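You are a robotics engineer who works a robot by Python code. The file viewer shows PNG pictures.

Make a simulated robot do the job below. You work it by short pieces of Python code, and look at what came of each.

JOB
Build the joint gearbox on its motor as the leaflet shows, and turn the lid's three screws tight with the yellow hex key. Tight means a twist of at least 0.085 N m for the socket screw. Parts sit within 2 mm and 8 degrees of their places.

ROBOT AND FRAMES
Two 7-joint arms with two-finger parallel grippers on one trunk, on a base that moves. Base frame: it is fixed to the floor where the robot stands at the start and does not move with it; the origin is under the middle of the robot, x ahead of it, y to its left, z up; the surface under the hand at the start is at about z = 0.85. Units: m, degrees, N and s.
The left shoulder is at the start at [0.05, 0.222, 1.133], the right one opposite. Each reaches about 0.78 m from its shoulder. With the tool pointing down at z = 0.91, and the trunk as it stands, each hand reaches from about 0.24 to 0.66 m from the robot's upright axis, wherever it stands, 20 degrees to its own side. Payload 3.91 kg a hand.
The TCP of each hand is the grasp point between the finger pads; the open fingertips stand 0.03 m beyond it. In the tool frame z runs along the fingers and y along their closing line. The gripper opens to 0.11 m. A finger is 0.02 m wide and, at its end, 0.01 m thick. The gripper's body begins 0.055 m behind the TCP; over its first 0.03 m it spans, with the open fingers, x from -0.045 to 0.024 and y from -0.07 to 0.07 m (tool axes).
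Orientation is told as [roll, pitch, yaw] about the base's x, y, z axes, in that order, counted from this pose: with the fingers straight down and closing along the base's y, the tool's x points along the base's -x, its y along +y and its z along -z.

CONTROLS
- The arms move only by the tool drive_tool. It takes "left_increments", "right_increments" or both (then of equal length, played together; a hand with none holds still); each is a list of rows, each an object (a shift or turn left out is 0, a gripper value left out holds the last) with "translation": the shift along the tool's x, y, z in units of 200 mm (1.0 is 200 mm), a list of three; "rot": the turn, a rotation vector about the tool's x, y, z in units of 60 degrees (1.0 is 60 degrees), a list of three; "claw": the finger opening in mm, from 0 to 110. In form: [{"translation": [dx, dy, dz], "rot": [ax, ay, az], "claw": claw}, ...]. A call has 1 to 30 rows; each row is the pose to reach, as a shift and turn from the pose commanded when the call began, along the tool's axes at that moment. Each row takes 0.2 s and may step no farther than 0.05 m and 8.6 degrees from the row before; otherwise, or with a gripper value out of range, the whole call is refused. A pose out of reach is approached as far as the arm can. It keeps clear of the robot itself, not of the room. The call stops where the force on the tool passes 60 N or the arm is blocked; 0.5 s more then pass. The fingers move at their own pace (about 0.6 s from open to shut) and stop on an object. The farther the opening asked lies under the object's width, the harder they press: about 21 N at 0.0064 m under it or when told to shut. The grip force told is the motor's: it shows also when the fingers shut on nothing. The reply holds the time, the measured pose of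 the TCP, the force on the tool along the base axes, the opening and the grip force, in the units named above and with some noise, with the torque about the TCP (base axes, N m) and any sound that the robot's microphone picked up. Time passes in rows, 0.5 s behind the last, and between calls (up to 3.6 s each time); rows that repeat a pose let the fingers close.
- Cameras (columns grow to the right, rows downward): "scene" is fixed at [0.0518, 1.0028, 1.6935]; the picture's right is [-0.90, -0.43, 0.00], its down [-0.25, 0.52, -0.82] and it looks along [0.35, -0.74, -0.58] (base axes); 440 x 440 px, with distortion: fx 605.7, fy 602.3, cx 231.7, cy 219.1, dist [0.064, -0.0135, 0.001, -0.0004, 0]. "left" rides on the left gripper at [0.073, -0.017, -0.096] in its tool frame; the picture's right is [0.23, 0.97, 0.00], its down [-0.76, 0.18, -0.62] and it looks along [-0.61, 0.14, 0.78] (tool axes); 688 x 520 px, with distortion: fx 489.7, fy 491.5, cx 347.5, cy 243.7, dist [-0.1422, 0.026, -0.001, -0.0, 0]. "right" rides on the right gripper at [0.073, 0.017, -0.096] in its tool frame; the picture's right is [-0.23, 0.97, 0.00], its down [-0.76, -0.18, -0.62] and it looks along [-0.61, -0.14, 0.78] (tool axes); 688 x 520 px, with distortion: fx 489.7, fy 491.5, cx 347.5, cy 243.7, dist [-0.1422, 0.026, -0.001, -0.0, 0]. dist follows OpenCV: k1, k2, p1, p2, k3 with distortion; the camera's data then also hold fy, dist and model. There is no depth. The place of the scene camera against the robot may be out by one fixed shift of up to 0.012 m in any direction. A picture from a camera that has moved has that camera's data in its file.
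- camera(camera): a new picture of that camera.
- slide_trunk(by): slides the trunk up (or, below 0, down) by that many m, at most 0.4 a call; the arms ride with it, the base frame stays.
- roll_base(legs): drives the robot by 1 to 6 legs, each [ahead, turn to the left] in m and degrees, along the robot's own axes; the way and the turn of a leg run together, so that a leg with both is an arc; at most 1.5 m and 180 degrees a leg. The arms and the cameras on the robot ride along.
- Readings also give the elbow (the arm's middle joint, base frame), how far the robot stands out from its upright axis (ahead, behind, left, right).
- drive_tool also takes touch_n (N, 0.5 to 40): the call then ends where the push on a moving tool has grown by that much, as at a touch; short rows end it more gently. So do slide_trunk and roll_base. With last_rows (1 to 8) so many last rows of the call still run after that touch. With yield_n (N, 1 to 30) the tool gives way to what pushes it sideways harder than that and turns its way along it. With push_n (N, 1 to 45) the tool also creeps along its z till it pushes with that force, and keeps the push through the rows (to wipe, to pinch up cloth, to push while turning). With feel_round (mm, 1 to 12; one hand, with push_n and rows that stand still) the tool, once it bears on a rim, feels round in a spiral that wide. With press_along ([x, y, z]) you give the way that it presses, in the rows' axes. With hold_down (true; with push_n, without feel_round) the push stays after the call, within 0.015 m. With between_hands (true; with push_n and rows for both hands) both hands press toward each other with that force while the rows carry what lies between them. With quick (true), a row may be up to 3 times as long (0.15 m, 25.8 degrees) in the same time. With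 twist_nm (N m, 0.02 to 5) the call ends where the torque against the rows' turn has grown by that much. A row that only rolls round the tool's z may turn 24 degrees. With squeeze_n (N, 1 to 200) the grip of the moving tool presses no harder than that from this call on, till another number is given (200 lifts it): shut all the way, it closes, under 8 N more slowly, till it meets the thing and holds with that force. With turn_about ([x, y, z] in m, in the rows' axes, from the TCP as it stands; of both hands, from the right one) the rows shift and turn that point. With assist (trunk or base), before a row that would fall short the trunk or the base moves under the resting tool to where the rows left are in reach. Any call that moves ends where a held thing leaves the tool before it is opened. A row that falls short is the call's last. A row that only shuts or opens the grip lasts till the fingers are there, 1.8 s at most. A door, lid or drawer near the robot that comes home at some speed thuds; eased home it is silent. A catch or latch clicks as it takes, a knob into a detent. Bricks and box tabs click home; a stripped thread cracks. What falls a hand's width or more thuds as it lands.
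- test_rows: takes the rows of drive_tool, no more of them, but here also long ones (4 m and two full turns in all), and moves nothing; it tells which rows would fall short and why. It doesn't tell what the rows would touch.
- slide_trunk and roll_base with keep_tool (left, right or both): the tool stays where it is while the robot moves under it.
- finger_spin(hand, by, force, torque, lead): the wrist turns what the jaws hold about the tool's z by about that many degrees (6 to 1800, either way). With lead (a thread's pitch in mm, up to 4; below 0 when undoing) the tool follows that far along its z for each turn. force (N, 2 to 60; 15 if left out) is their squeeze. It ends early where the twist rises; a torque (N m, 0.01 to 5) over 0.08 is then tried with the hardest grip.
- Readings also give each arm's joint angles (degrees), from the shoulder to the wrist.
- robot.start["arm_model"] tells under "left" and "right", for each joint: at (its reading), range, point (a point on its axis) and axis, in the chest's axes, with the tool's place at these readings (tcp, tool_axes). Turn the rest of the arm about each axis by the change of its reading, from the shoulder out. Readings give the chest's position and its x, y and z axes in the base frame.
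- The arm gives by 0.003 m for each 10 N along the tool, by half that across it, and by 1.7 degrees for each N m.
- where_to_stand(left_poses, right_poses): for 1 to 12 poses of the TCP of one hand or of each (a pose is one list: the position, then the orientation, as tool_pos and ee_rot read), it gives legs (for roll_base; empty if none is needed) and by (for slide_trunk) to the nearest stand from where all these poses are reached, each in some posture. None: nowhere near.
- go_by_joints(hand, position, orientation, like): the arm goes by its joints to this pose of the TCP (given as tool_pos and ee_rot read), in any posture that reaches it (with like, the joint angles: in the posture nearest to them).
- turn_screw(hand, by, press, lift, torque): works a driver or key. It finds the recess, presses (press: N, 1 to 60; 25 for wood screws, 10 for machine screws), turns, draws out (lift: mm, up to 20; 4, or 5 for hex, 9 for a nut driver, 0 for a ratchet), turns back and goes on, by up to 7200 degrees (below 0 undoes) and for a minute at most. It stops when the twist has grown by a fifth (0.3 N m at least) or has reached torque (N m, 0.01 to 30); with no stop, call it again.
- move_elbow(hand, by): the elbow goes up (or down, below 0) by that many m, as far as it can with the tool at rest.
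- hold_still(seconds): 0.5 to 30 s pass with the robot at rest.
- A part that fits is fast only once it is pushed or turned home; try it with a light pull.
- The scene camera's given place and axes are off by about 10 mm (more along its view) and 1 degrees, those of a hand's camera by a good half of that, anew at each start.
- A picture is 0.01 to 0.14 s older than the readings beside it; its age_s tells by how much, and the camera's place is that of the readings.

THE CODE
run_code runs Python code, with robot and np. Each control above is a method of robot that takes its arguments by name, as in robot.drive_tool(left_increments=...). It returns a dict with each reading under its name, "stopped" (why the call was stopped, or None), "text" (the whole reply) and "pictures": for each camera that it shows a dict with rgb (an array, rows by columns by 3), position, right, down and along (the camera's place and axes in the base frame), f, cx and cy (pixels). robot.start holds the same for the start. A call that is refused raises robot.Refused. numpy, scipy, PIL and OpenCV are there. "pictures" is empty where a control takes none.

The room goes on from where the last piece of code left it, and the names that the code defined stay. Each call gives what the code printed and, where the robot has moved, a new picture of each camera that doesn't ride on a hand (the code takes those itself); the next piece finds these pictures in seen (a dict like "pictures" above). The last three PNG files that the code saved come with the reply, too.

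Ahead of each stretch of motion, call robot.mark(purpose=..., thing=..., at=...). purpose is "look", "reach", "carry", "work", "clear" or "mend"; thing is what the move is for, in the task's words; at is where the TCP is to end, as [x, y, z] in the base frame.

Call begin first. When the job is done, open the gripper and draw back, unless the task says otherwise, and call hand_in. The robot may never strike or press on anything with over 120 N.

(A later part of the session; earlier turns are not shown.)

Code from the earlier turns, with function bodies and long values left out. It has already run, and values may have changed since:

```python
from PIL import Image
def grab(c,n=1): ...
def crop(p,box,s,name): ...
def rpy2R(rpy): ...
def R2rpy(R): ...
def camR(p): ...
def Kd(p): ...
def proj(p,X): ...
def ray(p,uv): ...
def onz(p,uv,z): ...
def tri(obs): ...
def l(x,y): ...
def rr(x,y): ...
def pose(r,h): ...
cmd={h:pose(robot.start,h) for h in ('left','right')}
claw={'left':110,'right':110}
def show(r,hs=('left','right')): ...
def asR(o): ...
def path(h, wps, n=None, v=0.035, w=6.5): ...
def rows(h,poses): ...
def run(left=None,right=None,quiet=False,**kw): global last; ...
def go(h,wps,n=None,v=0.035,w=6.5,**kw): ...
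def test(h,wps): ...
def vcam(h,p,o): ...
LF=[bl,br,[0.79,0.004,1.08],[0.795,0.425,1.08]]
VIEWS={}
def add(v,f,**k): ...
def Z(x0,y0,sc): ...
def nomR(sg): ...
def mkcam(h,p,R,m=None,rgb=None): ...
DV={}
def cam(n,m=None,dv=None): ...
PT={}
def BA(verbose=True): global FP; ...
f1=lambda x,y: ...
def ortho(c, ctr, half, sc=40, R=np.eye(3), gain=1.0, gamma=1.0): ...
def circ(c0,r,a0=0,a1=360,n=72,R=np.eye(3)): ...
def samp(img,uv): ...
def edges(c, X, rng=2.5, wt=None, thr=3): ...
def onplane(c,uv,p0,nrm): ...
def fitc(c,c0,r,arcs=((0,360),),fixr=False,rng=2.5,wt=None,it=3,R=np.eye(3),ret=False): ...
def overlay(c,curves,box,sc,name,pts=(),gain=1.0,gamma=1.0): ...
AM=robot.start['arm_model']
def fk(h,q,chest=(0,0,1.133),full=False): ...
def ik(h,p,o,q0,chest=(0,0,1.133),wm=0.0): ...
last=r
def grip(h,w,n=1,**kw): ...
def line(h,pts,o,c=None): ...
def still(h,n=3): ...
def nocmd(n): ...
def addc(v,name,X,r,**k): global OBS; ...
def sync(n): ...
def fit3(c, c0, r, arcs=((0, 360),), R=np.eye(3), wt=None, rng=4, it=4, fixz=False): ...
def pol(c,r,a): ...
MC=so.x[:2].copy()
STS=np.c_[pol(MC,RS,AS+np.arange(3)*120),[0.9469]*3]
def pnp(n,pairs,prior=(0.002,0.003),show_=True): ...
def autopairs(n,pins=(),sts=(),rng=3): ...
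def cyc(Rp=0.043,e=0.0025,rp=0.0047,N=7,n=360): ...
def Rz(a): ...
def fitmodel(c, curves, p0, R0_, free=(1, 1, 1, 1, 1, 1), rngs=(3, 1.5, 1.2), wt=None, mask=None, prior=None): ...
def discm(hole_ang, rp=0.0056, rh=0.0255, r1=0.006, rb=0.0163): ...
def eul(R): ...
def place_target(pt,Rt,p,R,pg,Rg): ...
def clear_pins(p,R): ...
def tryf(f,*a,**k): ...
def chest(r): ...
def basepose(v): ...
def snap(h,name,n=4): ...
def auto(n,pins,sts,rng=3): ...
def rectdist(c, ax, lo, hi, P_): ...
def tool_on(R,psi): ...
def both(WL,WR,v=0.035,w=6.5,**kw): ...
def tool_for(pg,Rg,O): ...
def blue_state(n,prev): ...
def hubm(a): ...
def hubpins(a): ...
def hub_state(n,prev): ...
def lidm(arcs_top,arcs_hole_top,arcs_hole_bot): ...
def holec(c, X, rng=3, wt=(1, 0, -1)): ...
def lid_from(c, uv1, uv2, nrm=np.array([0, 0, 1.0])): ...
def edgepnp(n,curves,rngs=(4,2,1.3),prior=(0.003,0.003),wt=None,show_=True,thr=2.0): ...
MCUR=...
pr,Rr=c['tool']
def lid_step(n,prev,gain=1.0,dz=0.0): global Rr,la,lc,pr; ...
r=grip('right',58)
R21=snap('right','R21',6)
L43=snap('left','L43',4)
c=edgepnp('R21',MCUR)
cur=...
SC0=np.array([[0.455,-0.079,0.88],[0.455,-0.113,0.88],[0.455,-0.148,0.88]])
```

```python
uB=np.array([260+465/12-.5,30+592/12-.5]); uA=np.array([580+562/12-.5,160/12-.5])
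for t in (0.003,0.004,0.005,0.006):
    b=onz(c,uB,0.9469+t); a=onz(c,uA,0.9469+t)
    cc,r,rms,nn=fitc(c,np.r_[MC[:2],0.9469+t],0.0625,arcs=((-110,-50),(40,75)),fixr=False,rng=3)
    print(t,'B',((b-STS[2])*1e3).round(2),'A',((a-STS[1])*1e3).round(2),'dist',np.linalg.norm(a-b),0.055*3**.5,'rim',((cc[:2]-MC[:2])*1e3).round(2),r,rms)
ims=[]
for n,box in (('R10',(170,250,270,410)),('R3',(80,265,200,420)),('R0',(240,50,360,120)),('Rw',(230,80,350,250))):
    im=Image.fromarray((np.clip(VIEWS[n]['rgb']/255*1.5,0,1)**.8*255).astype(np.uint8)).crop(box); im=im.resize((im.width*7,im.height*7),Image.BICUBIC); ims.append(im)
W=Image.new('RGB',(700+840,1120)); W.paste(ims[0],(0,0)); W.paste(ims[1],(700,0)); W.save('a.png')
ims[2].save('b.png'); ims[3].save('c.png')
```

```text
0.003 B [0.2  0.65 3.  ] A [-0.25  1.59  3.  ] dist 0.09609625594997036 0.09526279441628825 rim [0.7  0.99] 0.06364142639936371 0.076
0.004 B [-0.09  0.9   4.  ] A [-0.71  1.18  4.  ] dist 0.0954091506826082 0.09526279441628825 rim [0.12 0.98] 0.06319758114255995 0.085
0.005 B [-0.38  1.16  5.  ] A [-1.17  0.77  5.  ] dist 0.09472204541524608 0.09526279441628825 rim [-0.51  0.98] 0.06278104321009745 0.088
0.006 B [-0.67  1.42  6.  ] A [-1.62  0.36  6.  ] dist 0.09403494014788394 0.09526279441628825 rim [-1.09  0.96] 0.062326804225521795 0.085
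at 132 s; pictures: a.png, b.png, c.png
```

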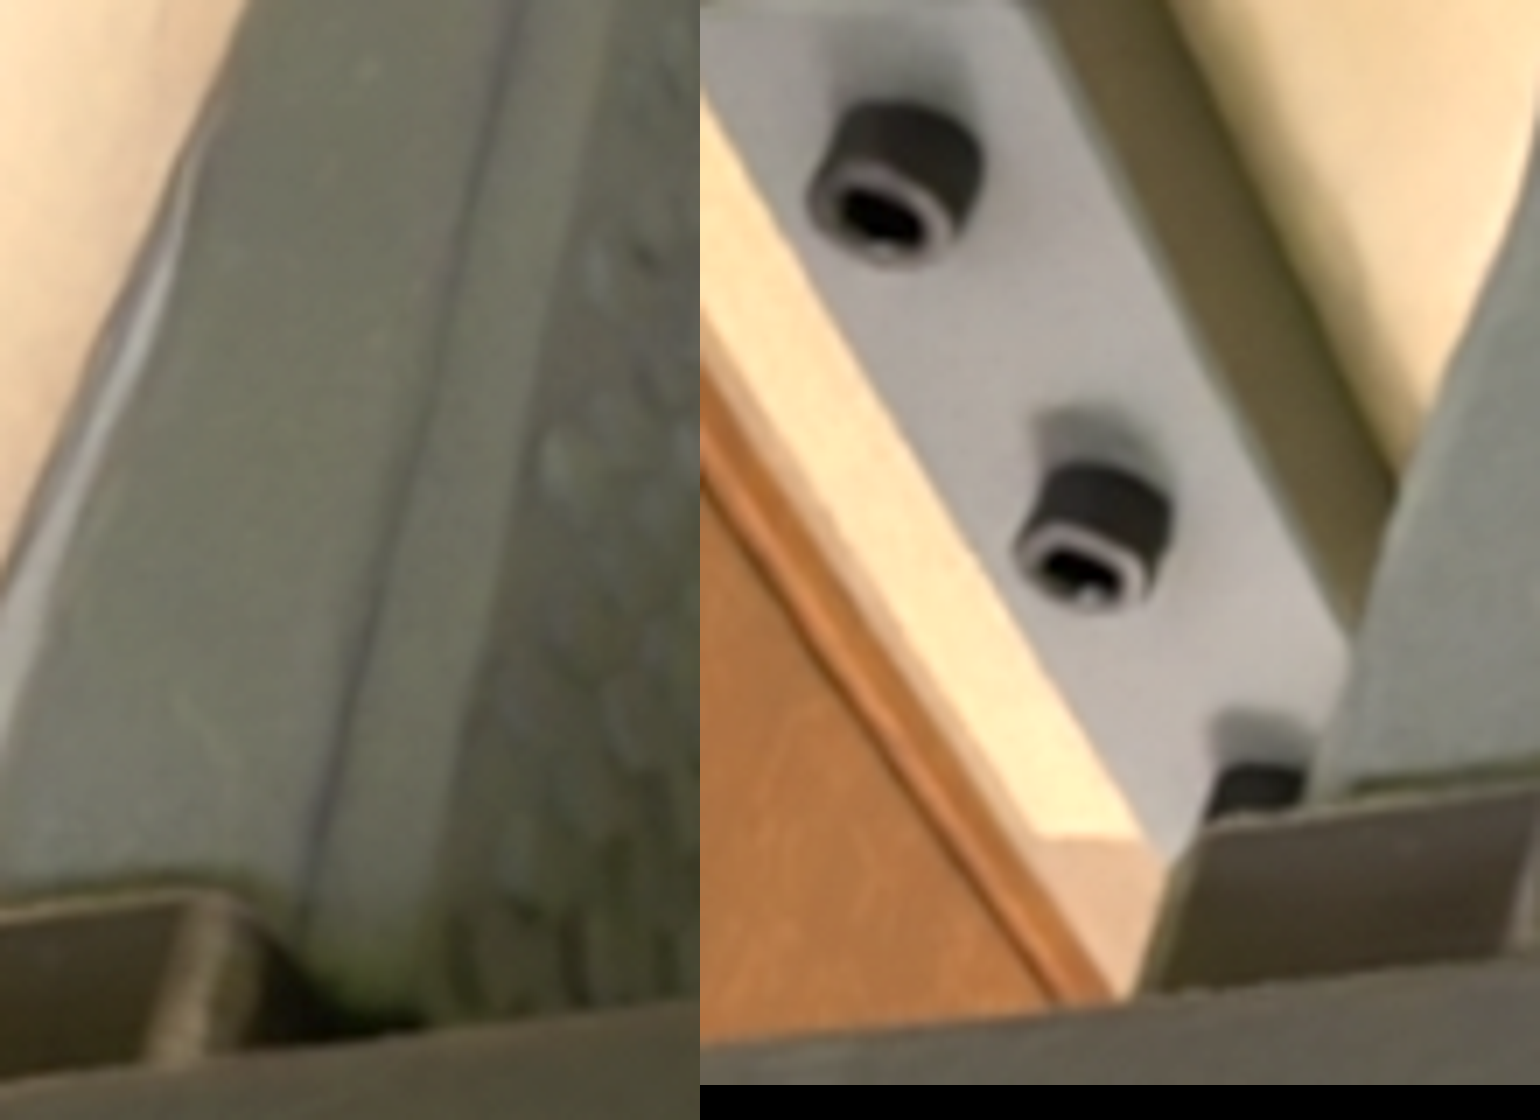

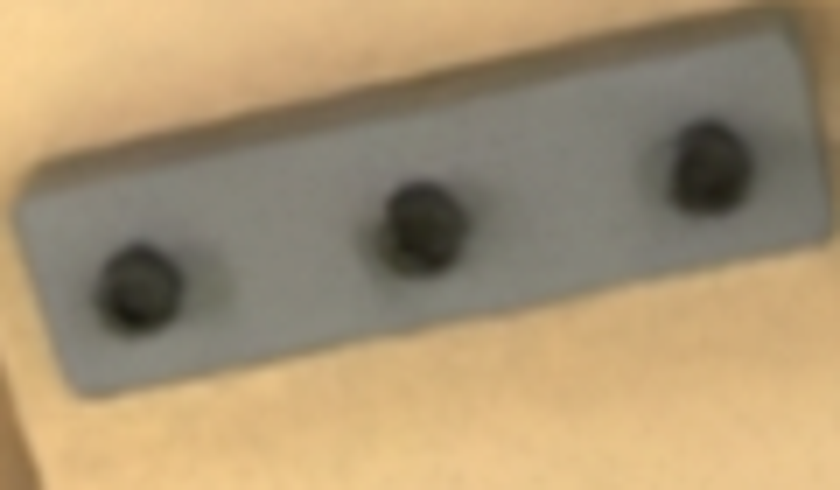

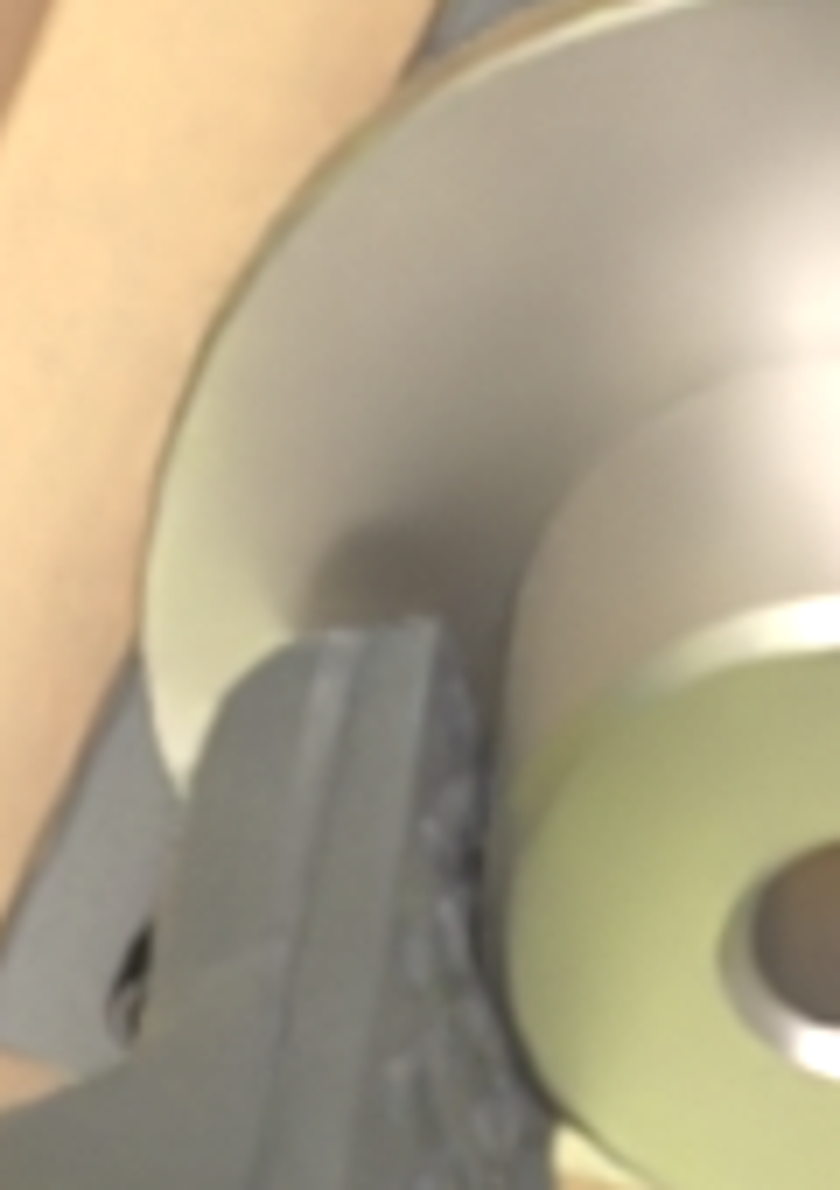

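```python
def bright(n,box,s,g=1.8,gm=.7):
    im=Image.fromarray((np.clip(VIEWS[n]['rgb']/255*g,0,1)**gm*255).astype(np.uint8)).crop(box); return im.resize((int(im.width*s),int(im.height*s)),Image.BICUBIC)
W=Image.new('RGB',(1500,1000))
W.paste(bright('R12',(150,290,200,390),10),(0,0)); W.paste(bright('R5',(150,315,200,415),10),(500,0)); W.paste(bright('R21',(5,100,55,150),10),(1000,0)); W.paste(bright('R19',(5,100,55,150),10),(1000,500)); W.save('a.png')
W=Image.new('RGB',(1500,1000))
W.paste(bright('L33',(160,320,210,420),10),(0,0)); W.paste(bright('R9',(200,195,290,340),6.8),(500,0)); W.save('b.png')
bright('L38',(230,210,270,260),18).save('c.png')
```

```text
at 132 s; pictures: a.png, b.png, c.png
```

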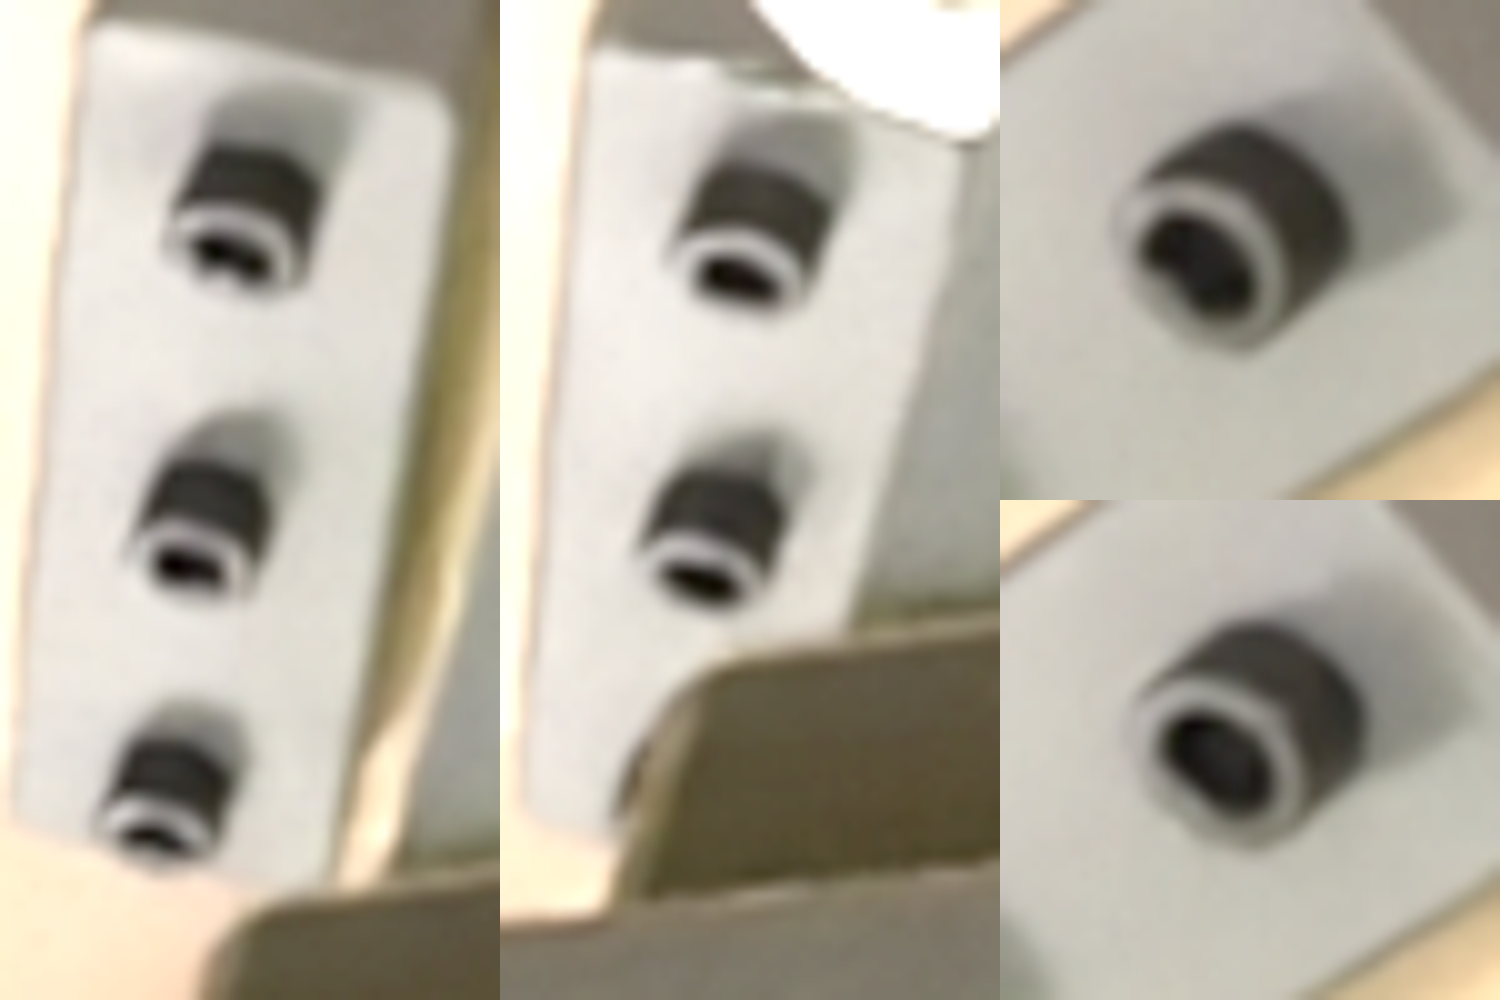

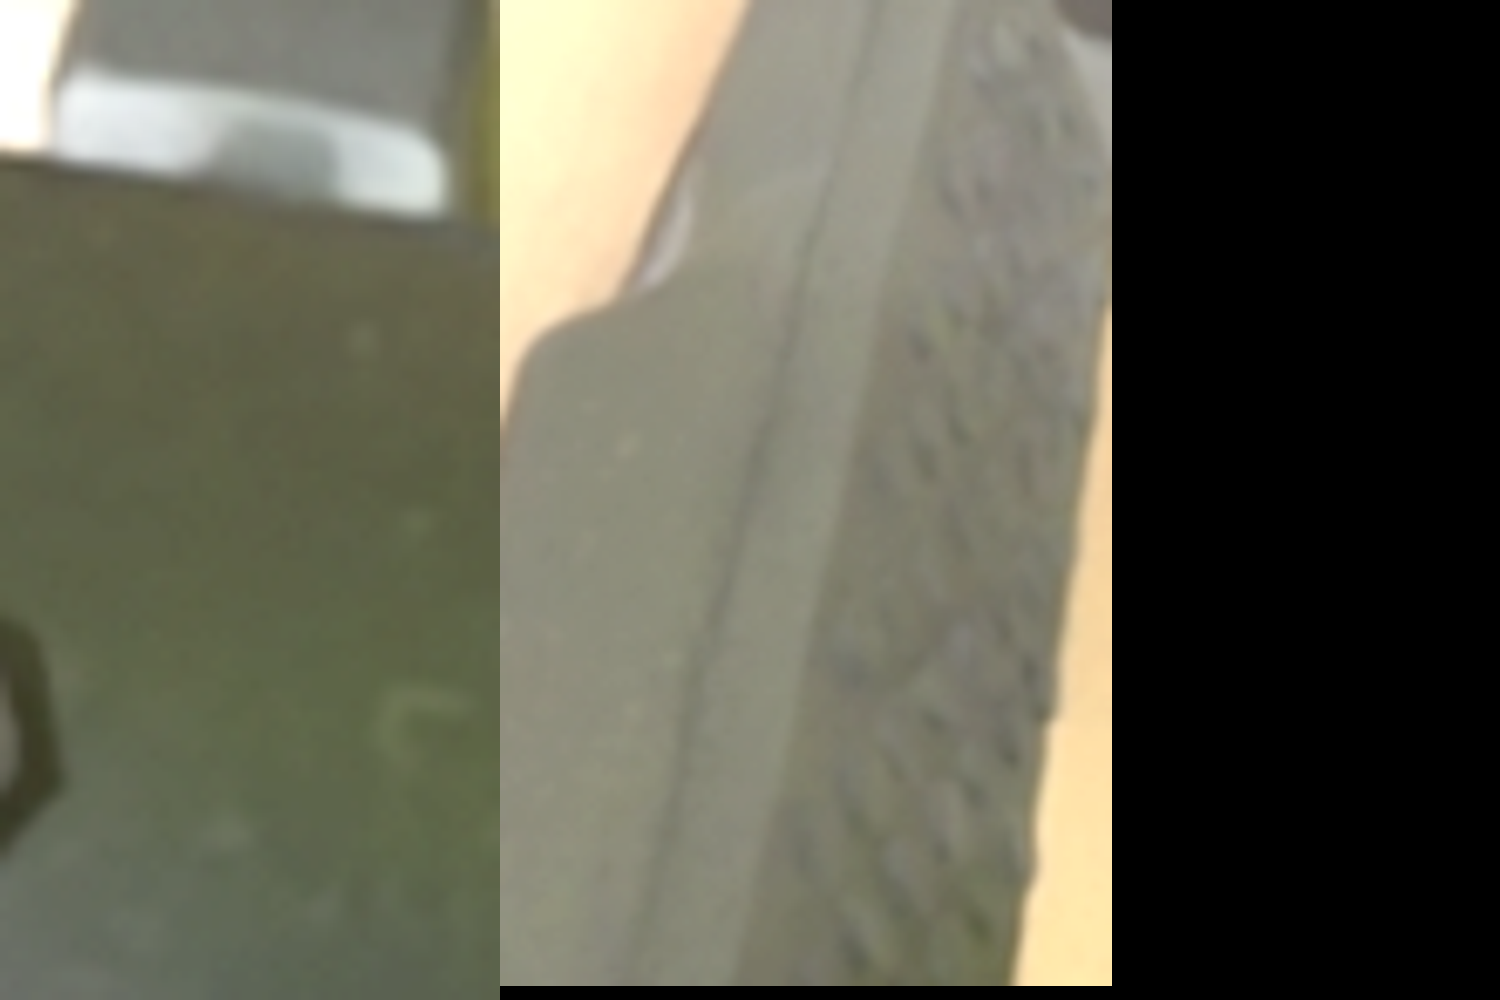

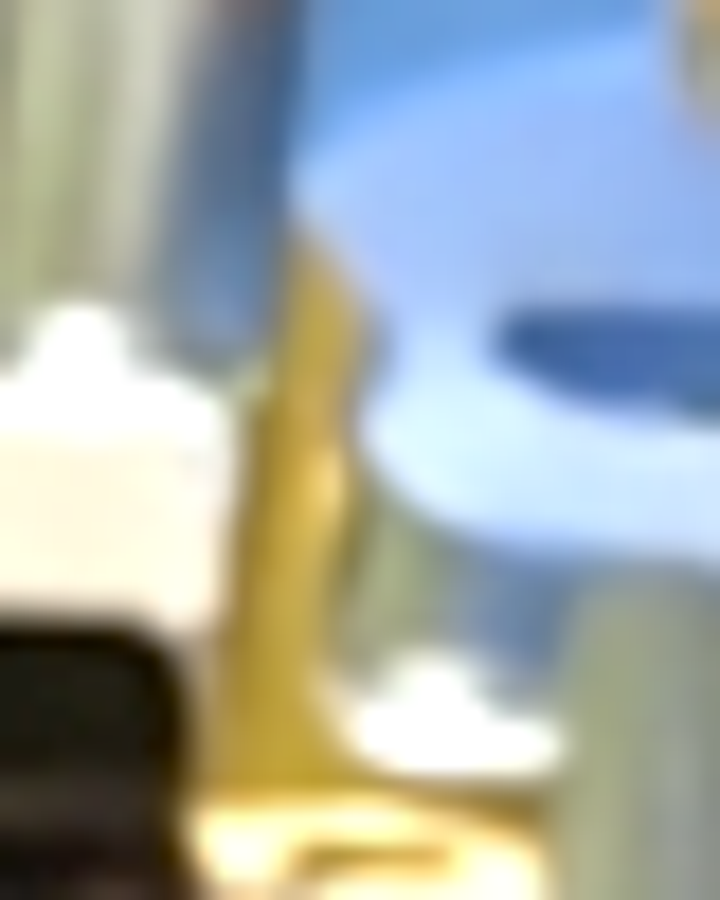

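```python
f=lambda x0,y0,s,ox=0,oy=0:(lambda u,v:np.array([x0+(u-ox)/s-.5,y0+(v-oy)/s-.5]))
a=f(150,290,10);b=f(150,315,10,500);d=f(5,100,10,1000);e=f(5,100,10,1000,500);g=f(80,265,7,700);h0=f(240,50,7)
O1=[('R12',a(231,256)),('R5',b(738,276)),('R21',d(1197,267)),('R19',e(1213,763)),('R3',g(880,214)),('R0',h0(713,175))]
O2=[('R12',a(189,565)),('R5',b(703,578)),('R3',g(1080,570)),('R0',h0(425,236))]
O3=[('R12',a(157,838)),('R0',h0(141,295))]
SCR=[]
for O in (O1,O2,O3):
    X,res=tri([(cam(n),u) for n,u in O]); print(X,res); SCR.append(X)
for n,box in (('R21',(5,100,55,150)),('R3',(85,270,155,360))):
    cur=[]
    for X in SCR: cur+=[circ(X,0.00425,n=24),circ(X-[0,0,0.005],0.00425,n=24),circ(X,0.005,n=24)]
    overlay(cam(n),cur,box,14,'a.png' if n=='R21' else 'b.png',gain=1.6,gamma=.8)
# leaflet picture
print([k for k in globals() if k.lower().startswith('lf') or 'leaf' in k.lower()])
```

```text
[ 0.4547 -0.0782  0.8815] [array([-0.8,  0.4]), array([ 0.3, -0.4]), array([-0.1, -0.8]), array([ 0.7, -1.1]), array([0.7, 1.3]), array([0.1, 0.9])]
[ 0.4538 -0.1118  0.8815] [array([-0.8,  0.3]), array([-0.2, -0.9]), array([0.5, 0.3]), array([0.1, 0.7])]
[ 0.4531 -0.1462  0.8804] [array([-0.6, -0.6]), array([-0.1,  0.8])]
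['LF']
at 132 s; pictures: a.png, b.png
```

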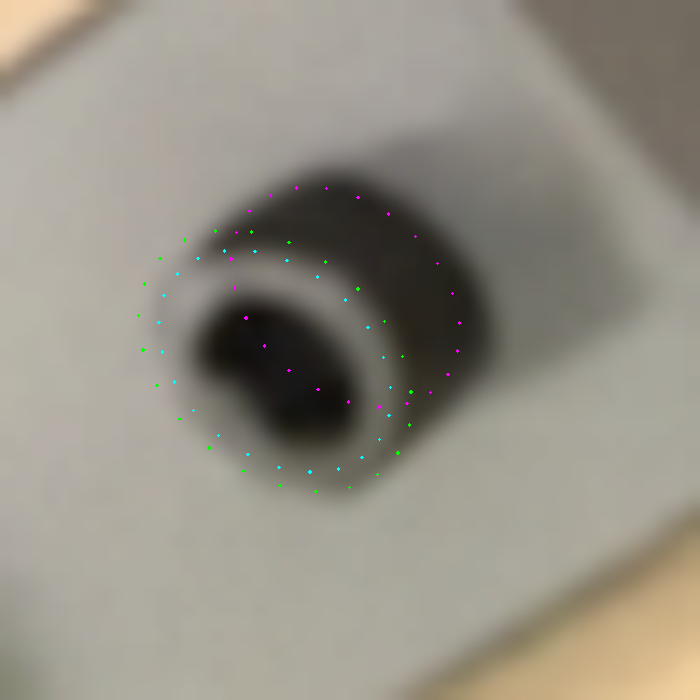

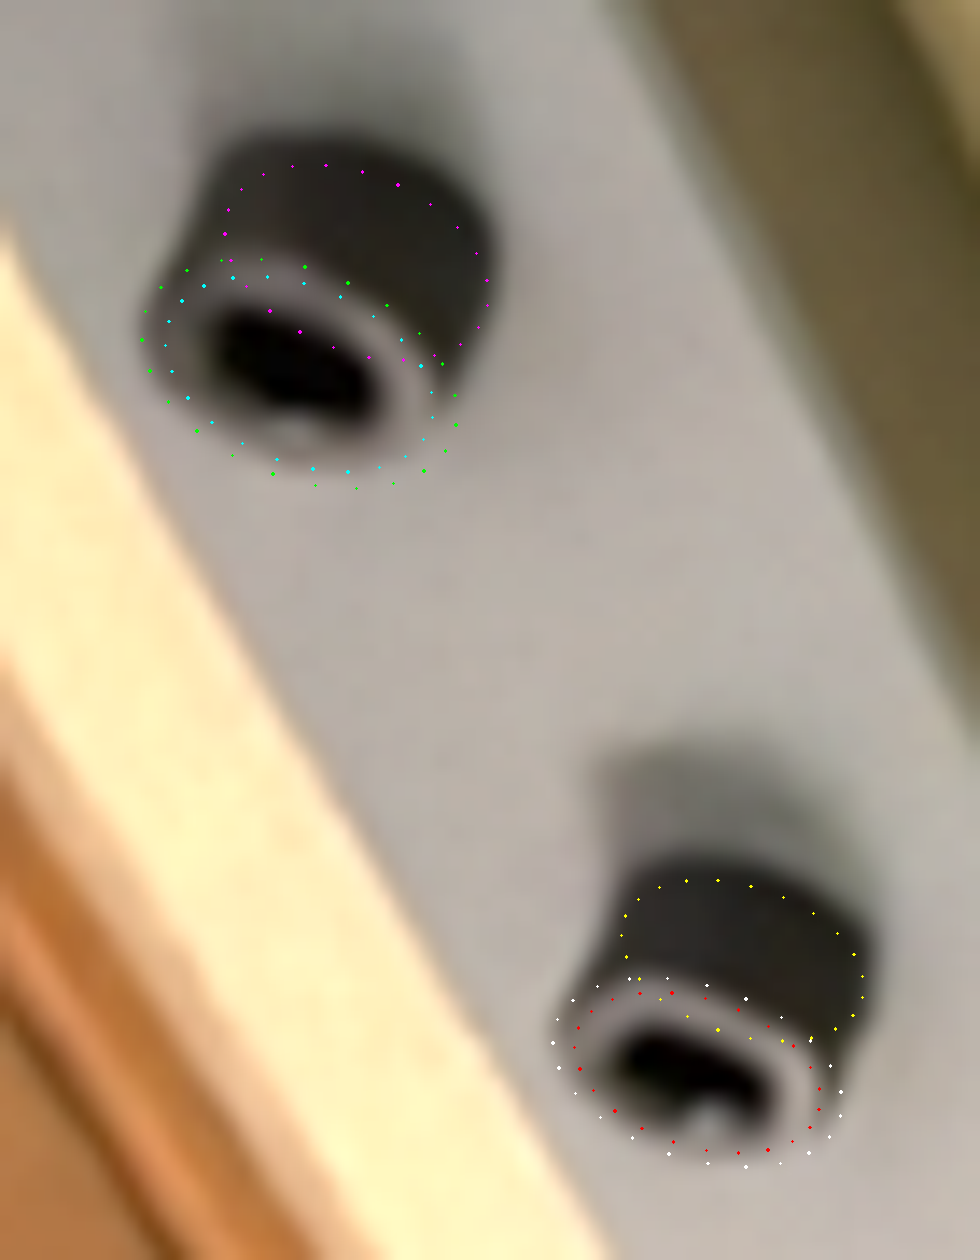

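```python
for o in ([('R12',a(88,20)),('R0',h0(838,238))],[('R12',a(458,95)),('R0',h0(795,25))],[('R12',a(10,815)),('R0',h0(78,402))],[('R12',a(335,895)),('R0',h0(15,210))]):
    print(tri([(cam(n),u) for n,u in o]))
print(type(LF), LF if not hasattr(LF,'shape') or LF.size<50 else LF.shape)
import os; print(sorted(os.listdir('.')))
for n in VIEWS:
    if n[0]=='S': continue
    cc=cam(n); X=np.array([[0.69,0.25,0.89],[0.69,0.1,0.89],[0.78,0.2,1.0]]); uv=proj(cc,X); dep=(X-cc['position'])@cc['along']
    print(n,uv.round().tolist(),dep.round(2))
```

```text
(array([ 0.4532, -0.0608,  0.8867]), [array([10.9, 11.5]), array([  3.5, -12.5])])
(array([ 0.4563, -0.0707,  0.8626]), [array([-13. , -10.9]), array([-2.1, 14.2])])
(array([ 0.4512, -0.1502,  0.8859]), [array([ 9.4, 10.3]), array([  2.3, -13. ])])
(array([ 0.4556, -0.1665,  0.8628]), [array([-10.7,  -9. ]), array([-0.7, 13.5])])
<class 'list'> [array([0.669 , 0.4251, 0.862 ]), array([0.6618, 0.004 , 0.862 ]), [0.79, 0.004, 1.08], [0.795, 0.425, 1.08]]
['.link', '.mark', '.new', '.shown', 'a.png', 'b.png', 'c.png', 'left.png', 'now.json', 'pics', 'printed.txt', 'right.png', 'scene.png']
L1 [[379.0, 84.0], [209.0, 72.0], [312.0, 236.0]] [0.41 0.42 0.46]
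L0 [[232.0, 354.0], [96.0, 331.0], [163.0, 479.0]] [0.53 0.51 0.49]
R0 [[701.0, 237.0], [563.0, 263.0], [689.0, 383.0]] [0.47 0.49 0.45]
L2 [[351.0, 351.0], [146.0, 346.0], [277.0, 554.0]] [0.35 0.35 0.32]
R1 [[702.0, 237.0], [563.0, 263.0], [689.0, 384.0]] [0.47 0.49 0.45]
R2 [[716.0, 173.0], [565.0, 202.0], [708.0, 333.0]] [0.42 0.45 0.4 ]
L3 [[709.0, 82.0], [630.0, 318.0], [1120.0, 331.0]] [0.19 0.29 0.13]
L4 [[888.0, 229.0], [695.0, 474.0], [16584.0, 6564.0]] [0.12 0.21 0.06]
L5 [[505.0, 346.0], [291.0, 323.0], [418.0, 554.0]] [0.34 0.32 0.3 ]
L6 [[516.0, 386.0], [285.0, 364.0], [421.0, 608.0]] [0.31 0.29 0.28]
L7 [[529.0, 420.0], [284.0, 401.0], [429.0, 655.0]] [0.29 0.27 0.25]
L8 [[26.0, 424.0], [-280.0, 281.0], [-278.0, 682.0]] [0.24 0.18 0.18]
L9 [[1.0, 479.0], [-399.0, 339.0], [-502.0, 906.0]] [0.22 0.15 0.15]
L10 [[497.0, 372.0], [275.0, 341.0], [399.0, 585.0]] [0.32 0.3  0.29]
L11 [[503.0, 419.0], [265.0, 391.0], [398.0, 647.0]] [0.3  0.28 0.26]
L12 [[505.0, 419.0], [266.0, 391.0], [399.0, 647.0]] [0.3  0.28 0.26]
L13 [[21.0, 380.0], [-268.0, 276.0], [-196.0, 626.0]] [0.24 0.2  0.19]
L14 [[-15.0, 440.0], [-393.0, 337.0], [-347.0, 791.0]] [0.21 0.17 0.16]
L15 [[496.0, 359.0], [279.0, 332.0], [405.0, 570.0]] [0.33 0.31 0.29]
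L16 [[506.0, 382.0], [280.0, 356.0], [410.0, 600.0]] [0.32 0.3  0.28]
L17 [[509.0, 390.0], [279.0, 364.0], [411.0, 612.0]] [0.31 0.29 0.27]
L18 [[508.0, 391.0], [277.0, 364.0], [409.0, 613.0]] [0.31 0.29 0.27]
L19 [[648.0, 428.0], [409.0, 512.0], [671.0, 702.0]] [0.24 0.29 0.21]
L20 [[675.0, 475.0], [414.0, 555.0], [704.0, 778.0]] [0.21 0.27 0.19]
L21 [[652.0, 428.0], [411.0, 512.0], [674.0, 703.0]] [0.24 0.29 0.21]
L22 [[757.0, 197.0], [504.0, 324.0], [801.0, 493.0]] [0.23 0.28 0.2 ]
L23 [[767.0, 205.0], [510.0, 331.0], [812.0, 506.0]] [0.22 0.28 0.2 ]
L24 [[794.0, 229.0], [519.0, 360.0], [844.0, 552.0]] [0.21 0.26 0.18]
L25 [[895.0, 104.0], [682.0, 395.0], [6513.0, 1861.0]] [0.13 0.22 0.07]
L26 [[1002.0, 147.0], [709.0, 450.0], [45234.0, 15348.0]] [0.1  0.2  0.05]
L27 [[742.0, 208.0], [491.0, 326.0], [779.0, 498.0]] [0.23 0.29 0.21]
L28 [[774.0, 233.0], [504.0, 356.0], [811.0, 544.0]] [0.21 0.27 0.19]
R3 [[-717970.0, 2015988.0], [1152.0, -755.0], [-1190.0, 1488.0]] [-0.02  0.07 -0.09]
L29 [[599.0, 179.0], [470.0, 379.0], [846.0, 535.0]] [0.17 0.28 0.14]
R4 [[-7098.0, 18113.0], [7517.0, -6824.0], [-327.0, 690.0]] [-0.05  0.04 -0.12]
R5 [[907.0, -89.0], [667.0, 221.0], [1891.0, 258.0]] [0.15 0.24 0.11]
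R6 [[947.0, -91.0], [677.0, 240.0], [2660.0, 340.0]] [0.14 0.23 0.1 ]
R7 [[977.0, -94.0], [685.0, 249.0], [3349.0, 418.0]] [0.13 0.22 0.09]
R8 [[987.0, -96.0], [688.0, 250.0], [3556.0, 435.0]] [0.13 0.22 0.09]
L30 [[600.0, 180.0], [470.0, 380.0], [846.0, 537.0]] [0.17 0.28 0.14]
L31 [[643.0, 258.0], [480.0, 444.0], [1002.0, 742.0]] [0.14 0.25 0.11]
R9 [[11384.0, -4996.0], [939.0, 134.0], [216985.0, -8885.0]] [0.09 0.17 0.05]
R10 [[71655.0, -28080.0], [1042.0, 185.0], [8513541.0, 240326.0]] [0.06 0.14 0.03]
L32 [[646.0, 255.0], [481.0, 443.0], [1012.0, 744.0]] [0.14 0.25 0.11]
R11 [[73925.0, -28708.0], [1047.0, 187.0], [8969405.0, 269396.0]] [0.06 0.14 0.03]
L33 [[965.0, -218.0], [684.0, 186.0], [4316.0, -68.0]] [0.13 0.22 0.08]
L34 [[962.0, -206.0], [684.0, 192.0], [4245.0, -24.0]] [0.13 0.22 0.08]
L35 [[969.0, -204.0], [686.0, 196.0], [4517.0, -6.0]] [0.12 0.22 0.08]
L36 [[979.0, -214.0], [687.0, 195.0], [4933.0, -41.0]] [0.12 0.22 0.08]
L37 [[971.0, -206.0], [686.0, 197.0], [4822.0, -30.0]] [0.12 0.22 0.08]
Rw [[22124.0, -12169.0], [1004.0, 25.0], [366878.0, -54976.0]] [0.08 0.17 0.05]
R12 [[872.0, -108.0], [652.0, 195.0], [1540.0, 195.0]] [0.16 0.25 0.12]
L38 [[761.0, 34.0], [577.0, 182.0], [868.0, 333.0]] [0.17 0.31 0.19]
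R13 [[909.0, -116.0], [666.0, 205.0], [1956.0, 210.0]] [0.15 0.24 0.11]
L39 [[764.0, 34.0], [579.0, 182.0], [871.0, 334.0]] [0.17 0.31 0.19]
R14 [[940.0, -111.0], [673.0, 221.0], [2391.0, 268.0]] [0.14 0.23 0.1 ]
L40 [[764.0, 34.0], [579.0, 182.0], [871.0, 333.0]] [0.17 0.31 0.19]
R15 [[1251.0, 283.0], [854.0, 314.0], [1512.0, 766.0]] [0.19 0.2  0.16]
L41 [[763.0, 33.0], [578.0, 181.0], [870.0, 333.0]] [0.17 0.31 0.19]
R16 [[1415.0, 341.0], [882.0, 358.0], [1978.0, 1070.0]] [0.17 0.19 0.15]
R17 [[1460.0, 348.0], [886.0, 360.0], [2015.0, 1096.0]] [0.17 0.18 0.15]
R18 [[1096.0, 252.0], [811.0, 282.0], [1157.0, 582.0]] [0.21 0.22 0.19]
R19 [[768.0, 227.0], [526.0, 316.0], [778.0, 494.0]] [0.25 0.3  0.23]
L42 [[762.0, 33.0], [578.0, 181.0], [870.0, 333.0]] [0.17 0.31 0.19]
R20 [[762.0, 232.0], [522.0, 319.0], [770.0, 497.0]] [0.26 0.3  0.24]
R21 [[762.0, 232.0], [522.0, 319.0], [771.0, 497.0]] [0.25 0.3  0.24]
L43 [[762.0, 33.0], [578.0, 181.0], [870.0, 333.0]] [0.17 0.31 0.19]
at 132 s; pictures: none, as the robot has not moved
```

```python
for o in ([('R12',a(458,95)),('R0',h0(838,238))],[('R12',a(88,20)),('R0',h0(795,25))],[('R12',a(335,895)),('R0',h0(78,402))],[('R12',a(10,815)),('R0',h0(15,210))]):
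    print(tri([(cam(n),u) for n,u in o]))
bright('L1',(150,50,600,330),3.2,1.0,1.0).save('a.png')
print(os.listdir('pics')[:50])
```

```text
(array([ 0.4673, -0.0664,  0.8735]), [array([-0., -0.]), array([-0.,  0.])])
(array([ 0.4424, -0.0661,  0.874 ]), [array([-0.8, -0.8]), array([-0.2,  1. ])])
(array([ 0.4661, -0.1597,  0.8734]), [array([-0.3, -0.3]), array([-0. ,  0.4])])
(array([ 0.441 , -0.1586,  0.8735]), [array([0.3, 0.3]), array([ 0.1, -0.4])])
['459_right.png', '001_scene.png', '178_left.png', '088_left.png', '014_left.png', '486_scene.json', '371_left.png', '422_right.png', '162_left.png', '291_scene.json', '390_left.json', '245_scene.png', '233_left.json', '168_left.png', '454_scene.json', '280_right.png', '065_left.png', '351_left.json', '077_left.png', '283_right.json', '295_right.json', '032_left.json', '263_right.png', '190_left.json', '370_left.png', '240_left.json', '184_left.json', '460_right.json', '164_left.png', '129_scene.json', '152_left.json', '241_left.json', '212_left.png', '139_left.png', '015_right.json', '016_right.json', '462_left.png', '427_left.json', '054_scene.json', '070_left.json', '287_scene.png', '172_left.json', '446_scene.png', '140_left.png', '070_left.png', '298_right.png', '170_left.json', '100_left.png', '004_right.png', '402_left.json']
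at 132 s; pictures: a.png
```

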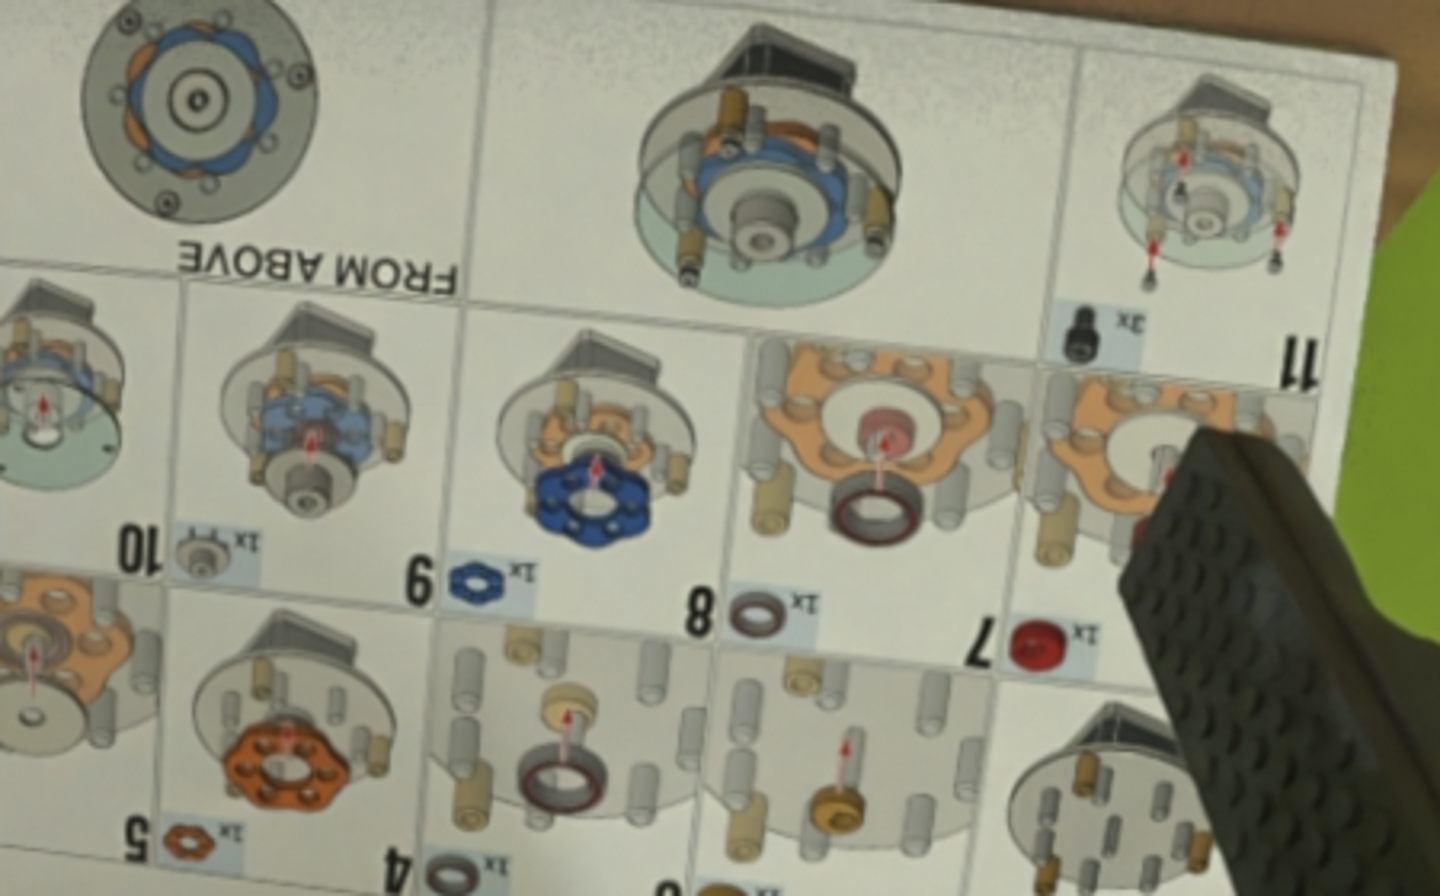

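```python
SCR=[np.array([0.4547,-0.0782,0.8815]),np.array([0.4539,-0.1121,0.8815]),np.array([0.4533,-0.1458,0.8815])]
print(cmd['right'][0],R2rpy(cmd['right'][1]),cmd['left'][0],R2rpy(cmd['left'][1]),claw)
print(AM['right']['range'])
ch=chest(last); q=np.array(last['right_joint angles'])
for nm,p in (('s1',SCR[0]+[0,0,.024]),('s3',SCR[2]+[0,0,.024]),('A',STS[1]+[0,0,.045]),('Akey',STS[1]+[0,0,.095]),('B',STS[2]+[0,0,.045]),('C',STS[0]+[0,0,.045]),('Ckey',STS[0]+[0,0,.095]),('key',np.array([0.6225,0.0394,0.96]))):
    for yw in (-14,-100):
        qq,e,m=ik('right',p,[0,0,yw],q,ch,0.3); print(nm,yw,qq.round(0),round(e,2),round(m,1))
oR=[0,0,-14]
WR=[([0.508,0.066,1.012],oR,54),([0.463,-0.05,0.995],oR,28),(SCR[0]+[0,0,0.044],oR,26)]
WL=[(cmd['left'][0]+[0,0.045,0.004],cmd['left'][1],100)]
test('right',WR); test('left',WL)
```

```text
[0.5098 0.0712 0.9975] [  0.1077  -0.7948 -13.8217] [0.525 0.262 0.99 ] [  4.8775 -34.7015 -98.5247] {'left': 100.0, 'right': 58}
[[-66.0, 170.0], [-23.0, 147.0], [-147.0, 147.0], [2.0, 144.0], [-164.0, 164.0], [-115.0, 115.0], [-172.0, 172.0]]
s1 -14 [  94.   30. -103.  112.  -92.   78.  -84.] 0.0 31.7
s1 -100 [  93.   30. -103.  112.  -92.   78.    2.] 0.0 31.7
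s3 -14 [  93.   44. -103.  118.  -93.   79.  -92.] 0.0 26.2
s3 -100 [  92.   44. -102.  118.  -94.   80.   -6.] 0.0 26.2
A -14 [100. -18. -96.  56. -78.  88. -93.] 0.0 4.8
A -100 [100. -18. -97.  56. -76.  87.  -7.] 0.0 4.7
Akey -14 [106. -19. -95.  53. -72.  91. -95.] 0.0 4.1
Akey -100 [107. -19. -97.  53. -70.  90.  -9.] 0.0 4.0
B -14 [103.   2. -98.  86. -76.  83. -84.] 0.0 25.2
B -100 [ 106.    2. -101.   86.  -73.   81.    1.] 0.0 24.7
C -14 [  99.  -10.  -97.   51.  -78.   89. -105.] 0.0 12.7
C -100 [100. -10. -99.  51. -76.  88. -19.] 0.0 12.6
Ckey -14 [ 105.  -11.  -97.   48.  -73.   92. -107.] 0.0 11.6
Ckey -100 [106. -12. -99.  48. -71.  91. -21.] 0.0 11.4
key -14 [  94.   -7.  -98.   44.  -81.   87. -116.] 0.0 16.4
key -100 [ 95.  -7. -99.  44. -80.  87. -30.] 0.0 16.3
every row is in reach
every row is in reach
at 132 s; pictures: scene
```

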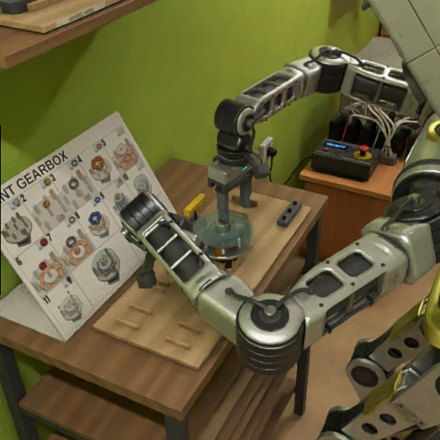

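```python
robot.mark(purpose='reach',thing='first socket screw',at=list(SCR[0]+[0,0,0.024]))
WR=[([0.5095,0.069,1.012],oR,56),([0.466,-0.045,0.995],oR,28),(SCR[0]+[0,0,0.042],oR,26)]
r=both(WL,WR)
snap('right','R22'); snap('left','L44')
c=cam('R22'); cur=[]
for X in SCR: cur+=[circ(X,0.005,n=24),circ(X-[0,0,0.006],0.005,n=24)]
overlay(c,cur,(180,100,480,330),4.5,'a.png',gain=1.4,gamma=.8)
Image.fromarray(VIEWS['L44']['rgb']).resize((1376,1040),Image.BICUBIC).save('b.png')
```

```text
t 134.5 stopped: None
  left [0.5245, 0.3066, 0.994] [5.0, -34.8, -98.7] F [-0.5, -0.2, 1.4] T [-0.03, 0.0, -0.05] w 0.0995 g 0.0 q [72.1, 68.7, -64.8, 90.3, 116.4, -85.9, -76.2]
  right [0.4532, -0.0794, 0.926] [-0.1, 0.3, -14.2] F [-0.2, 0.6, -0.8] T [-0.02, 0.01, 0.01] w 0.0258 g 0.1 q [97.7, 30.4, -103.2, 112.9, -87.0, 79.0, -84.3]
R22 pose [ 0.4534 -0.0782  0.9263] [ -0.06   0.39 -14.21] minus cmd [-1.3 -0.   2.8] chest z 1.1408
L44 pose [0.5246 0.3068 0.9941] [  5.02 -34.77 -98.74] minus cmd [-0.4 -0.2  0.1] chest z 1.1408
at 135 s; pictures: scene, a.png, b.png
```

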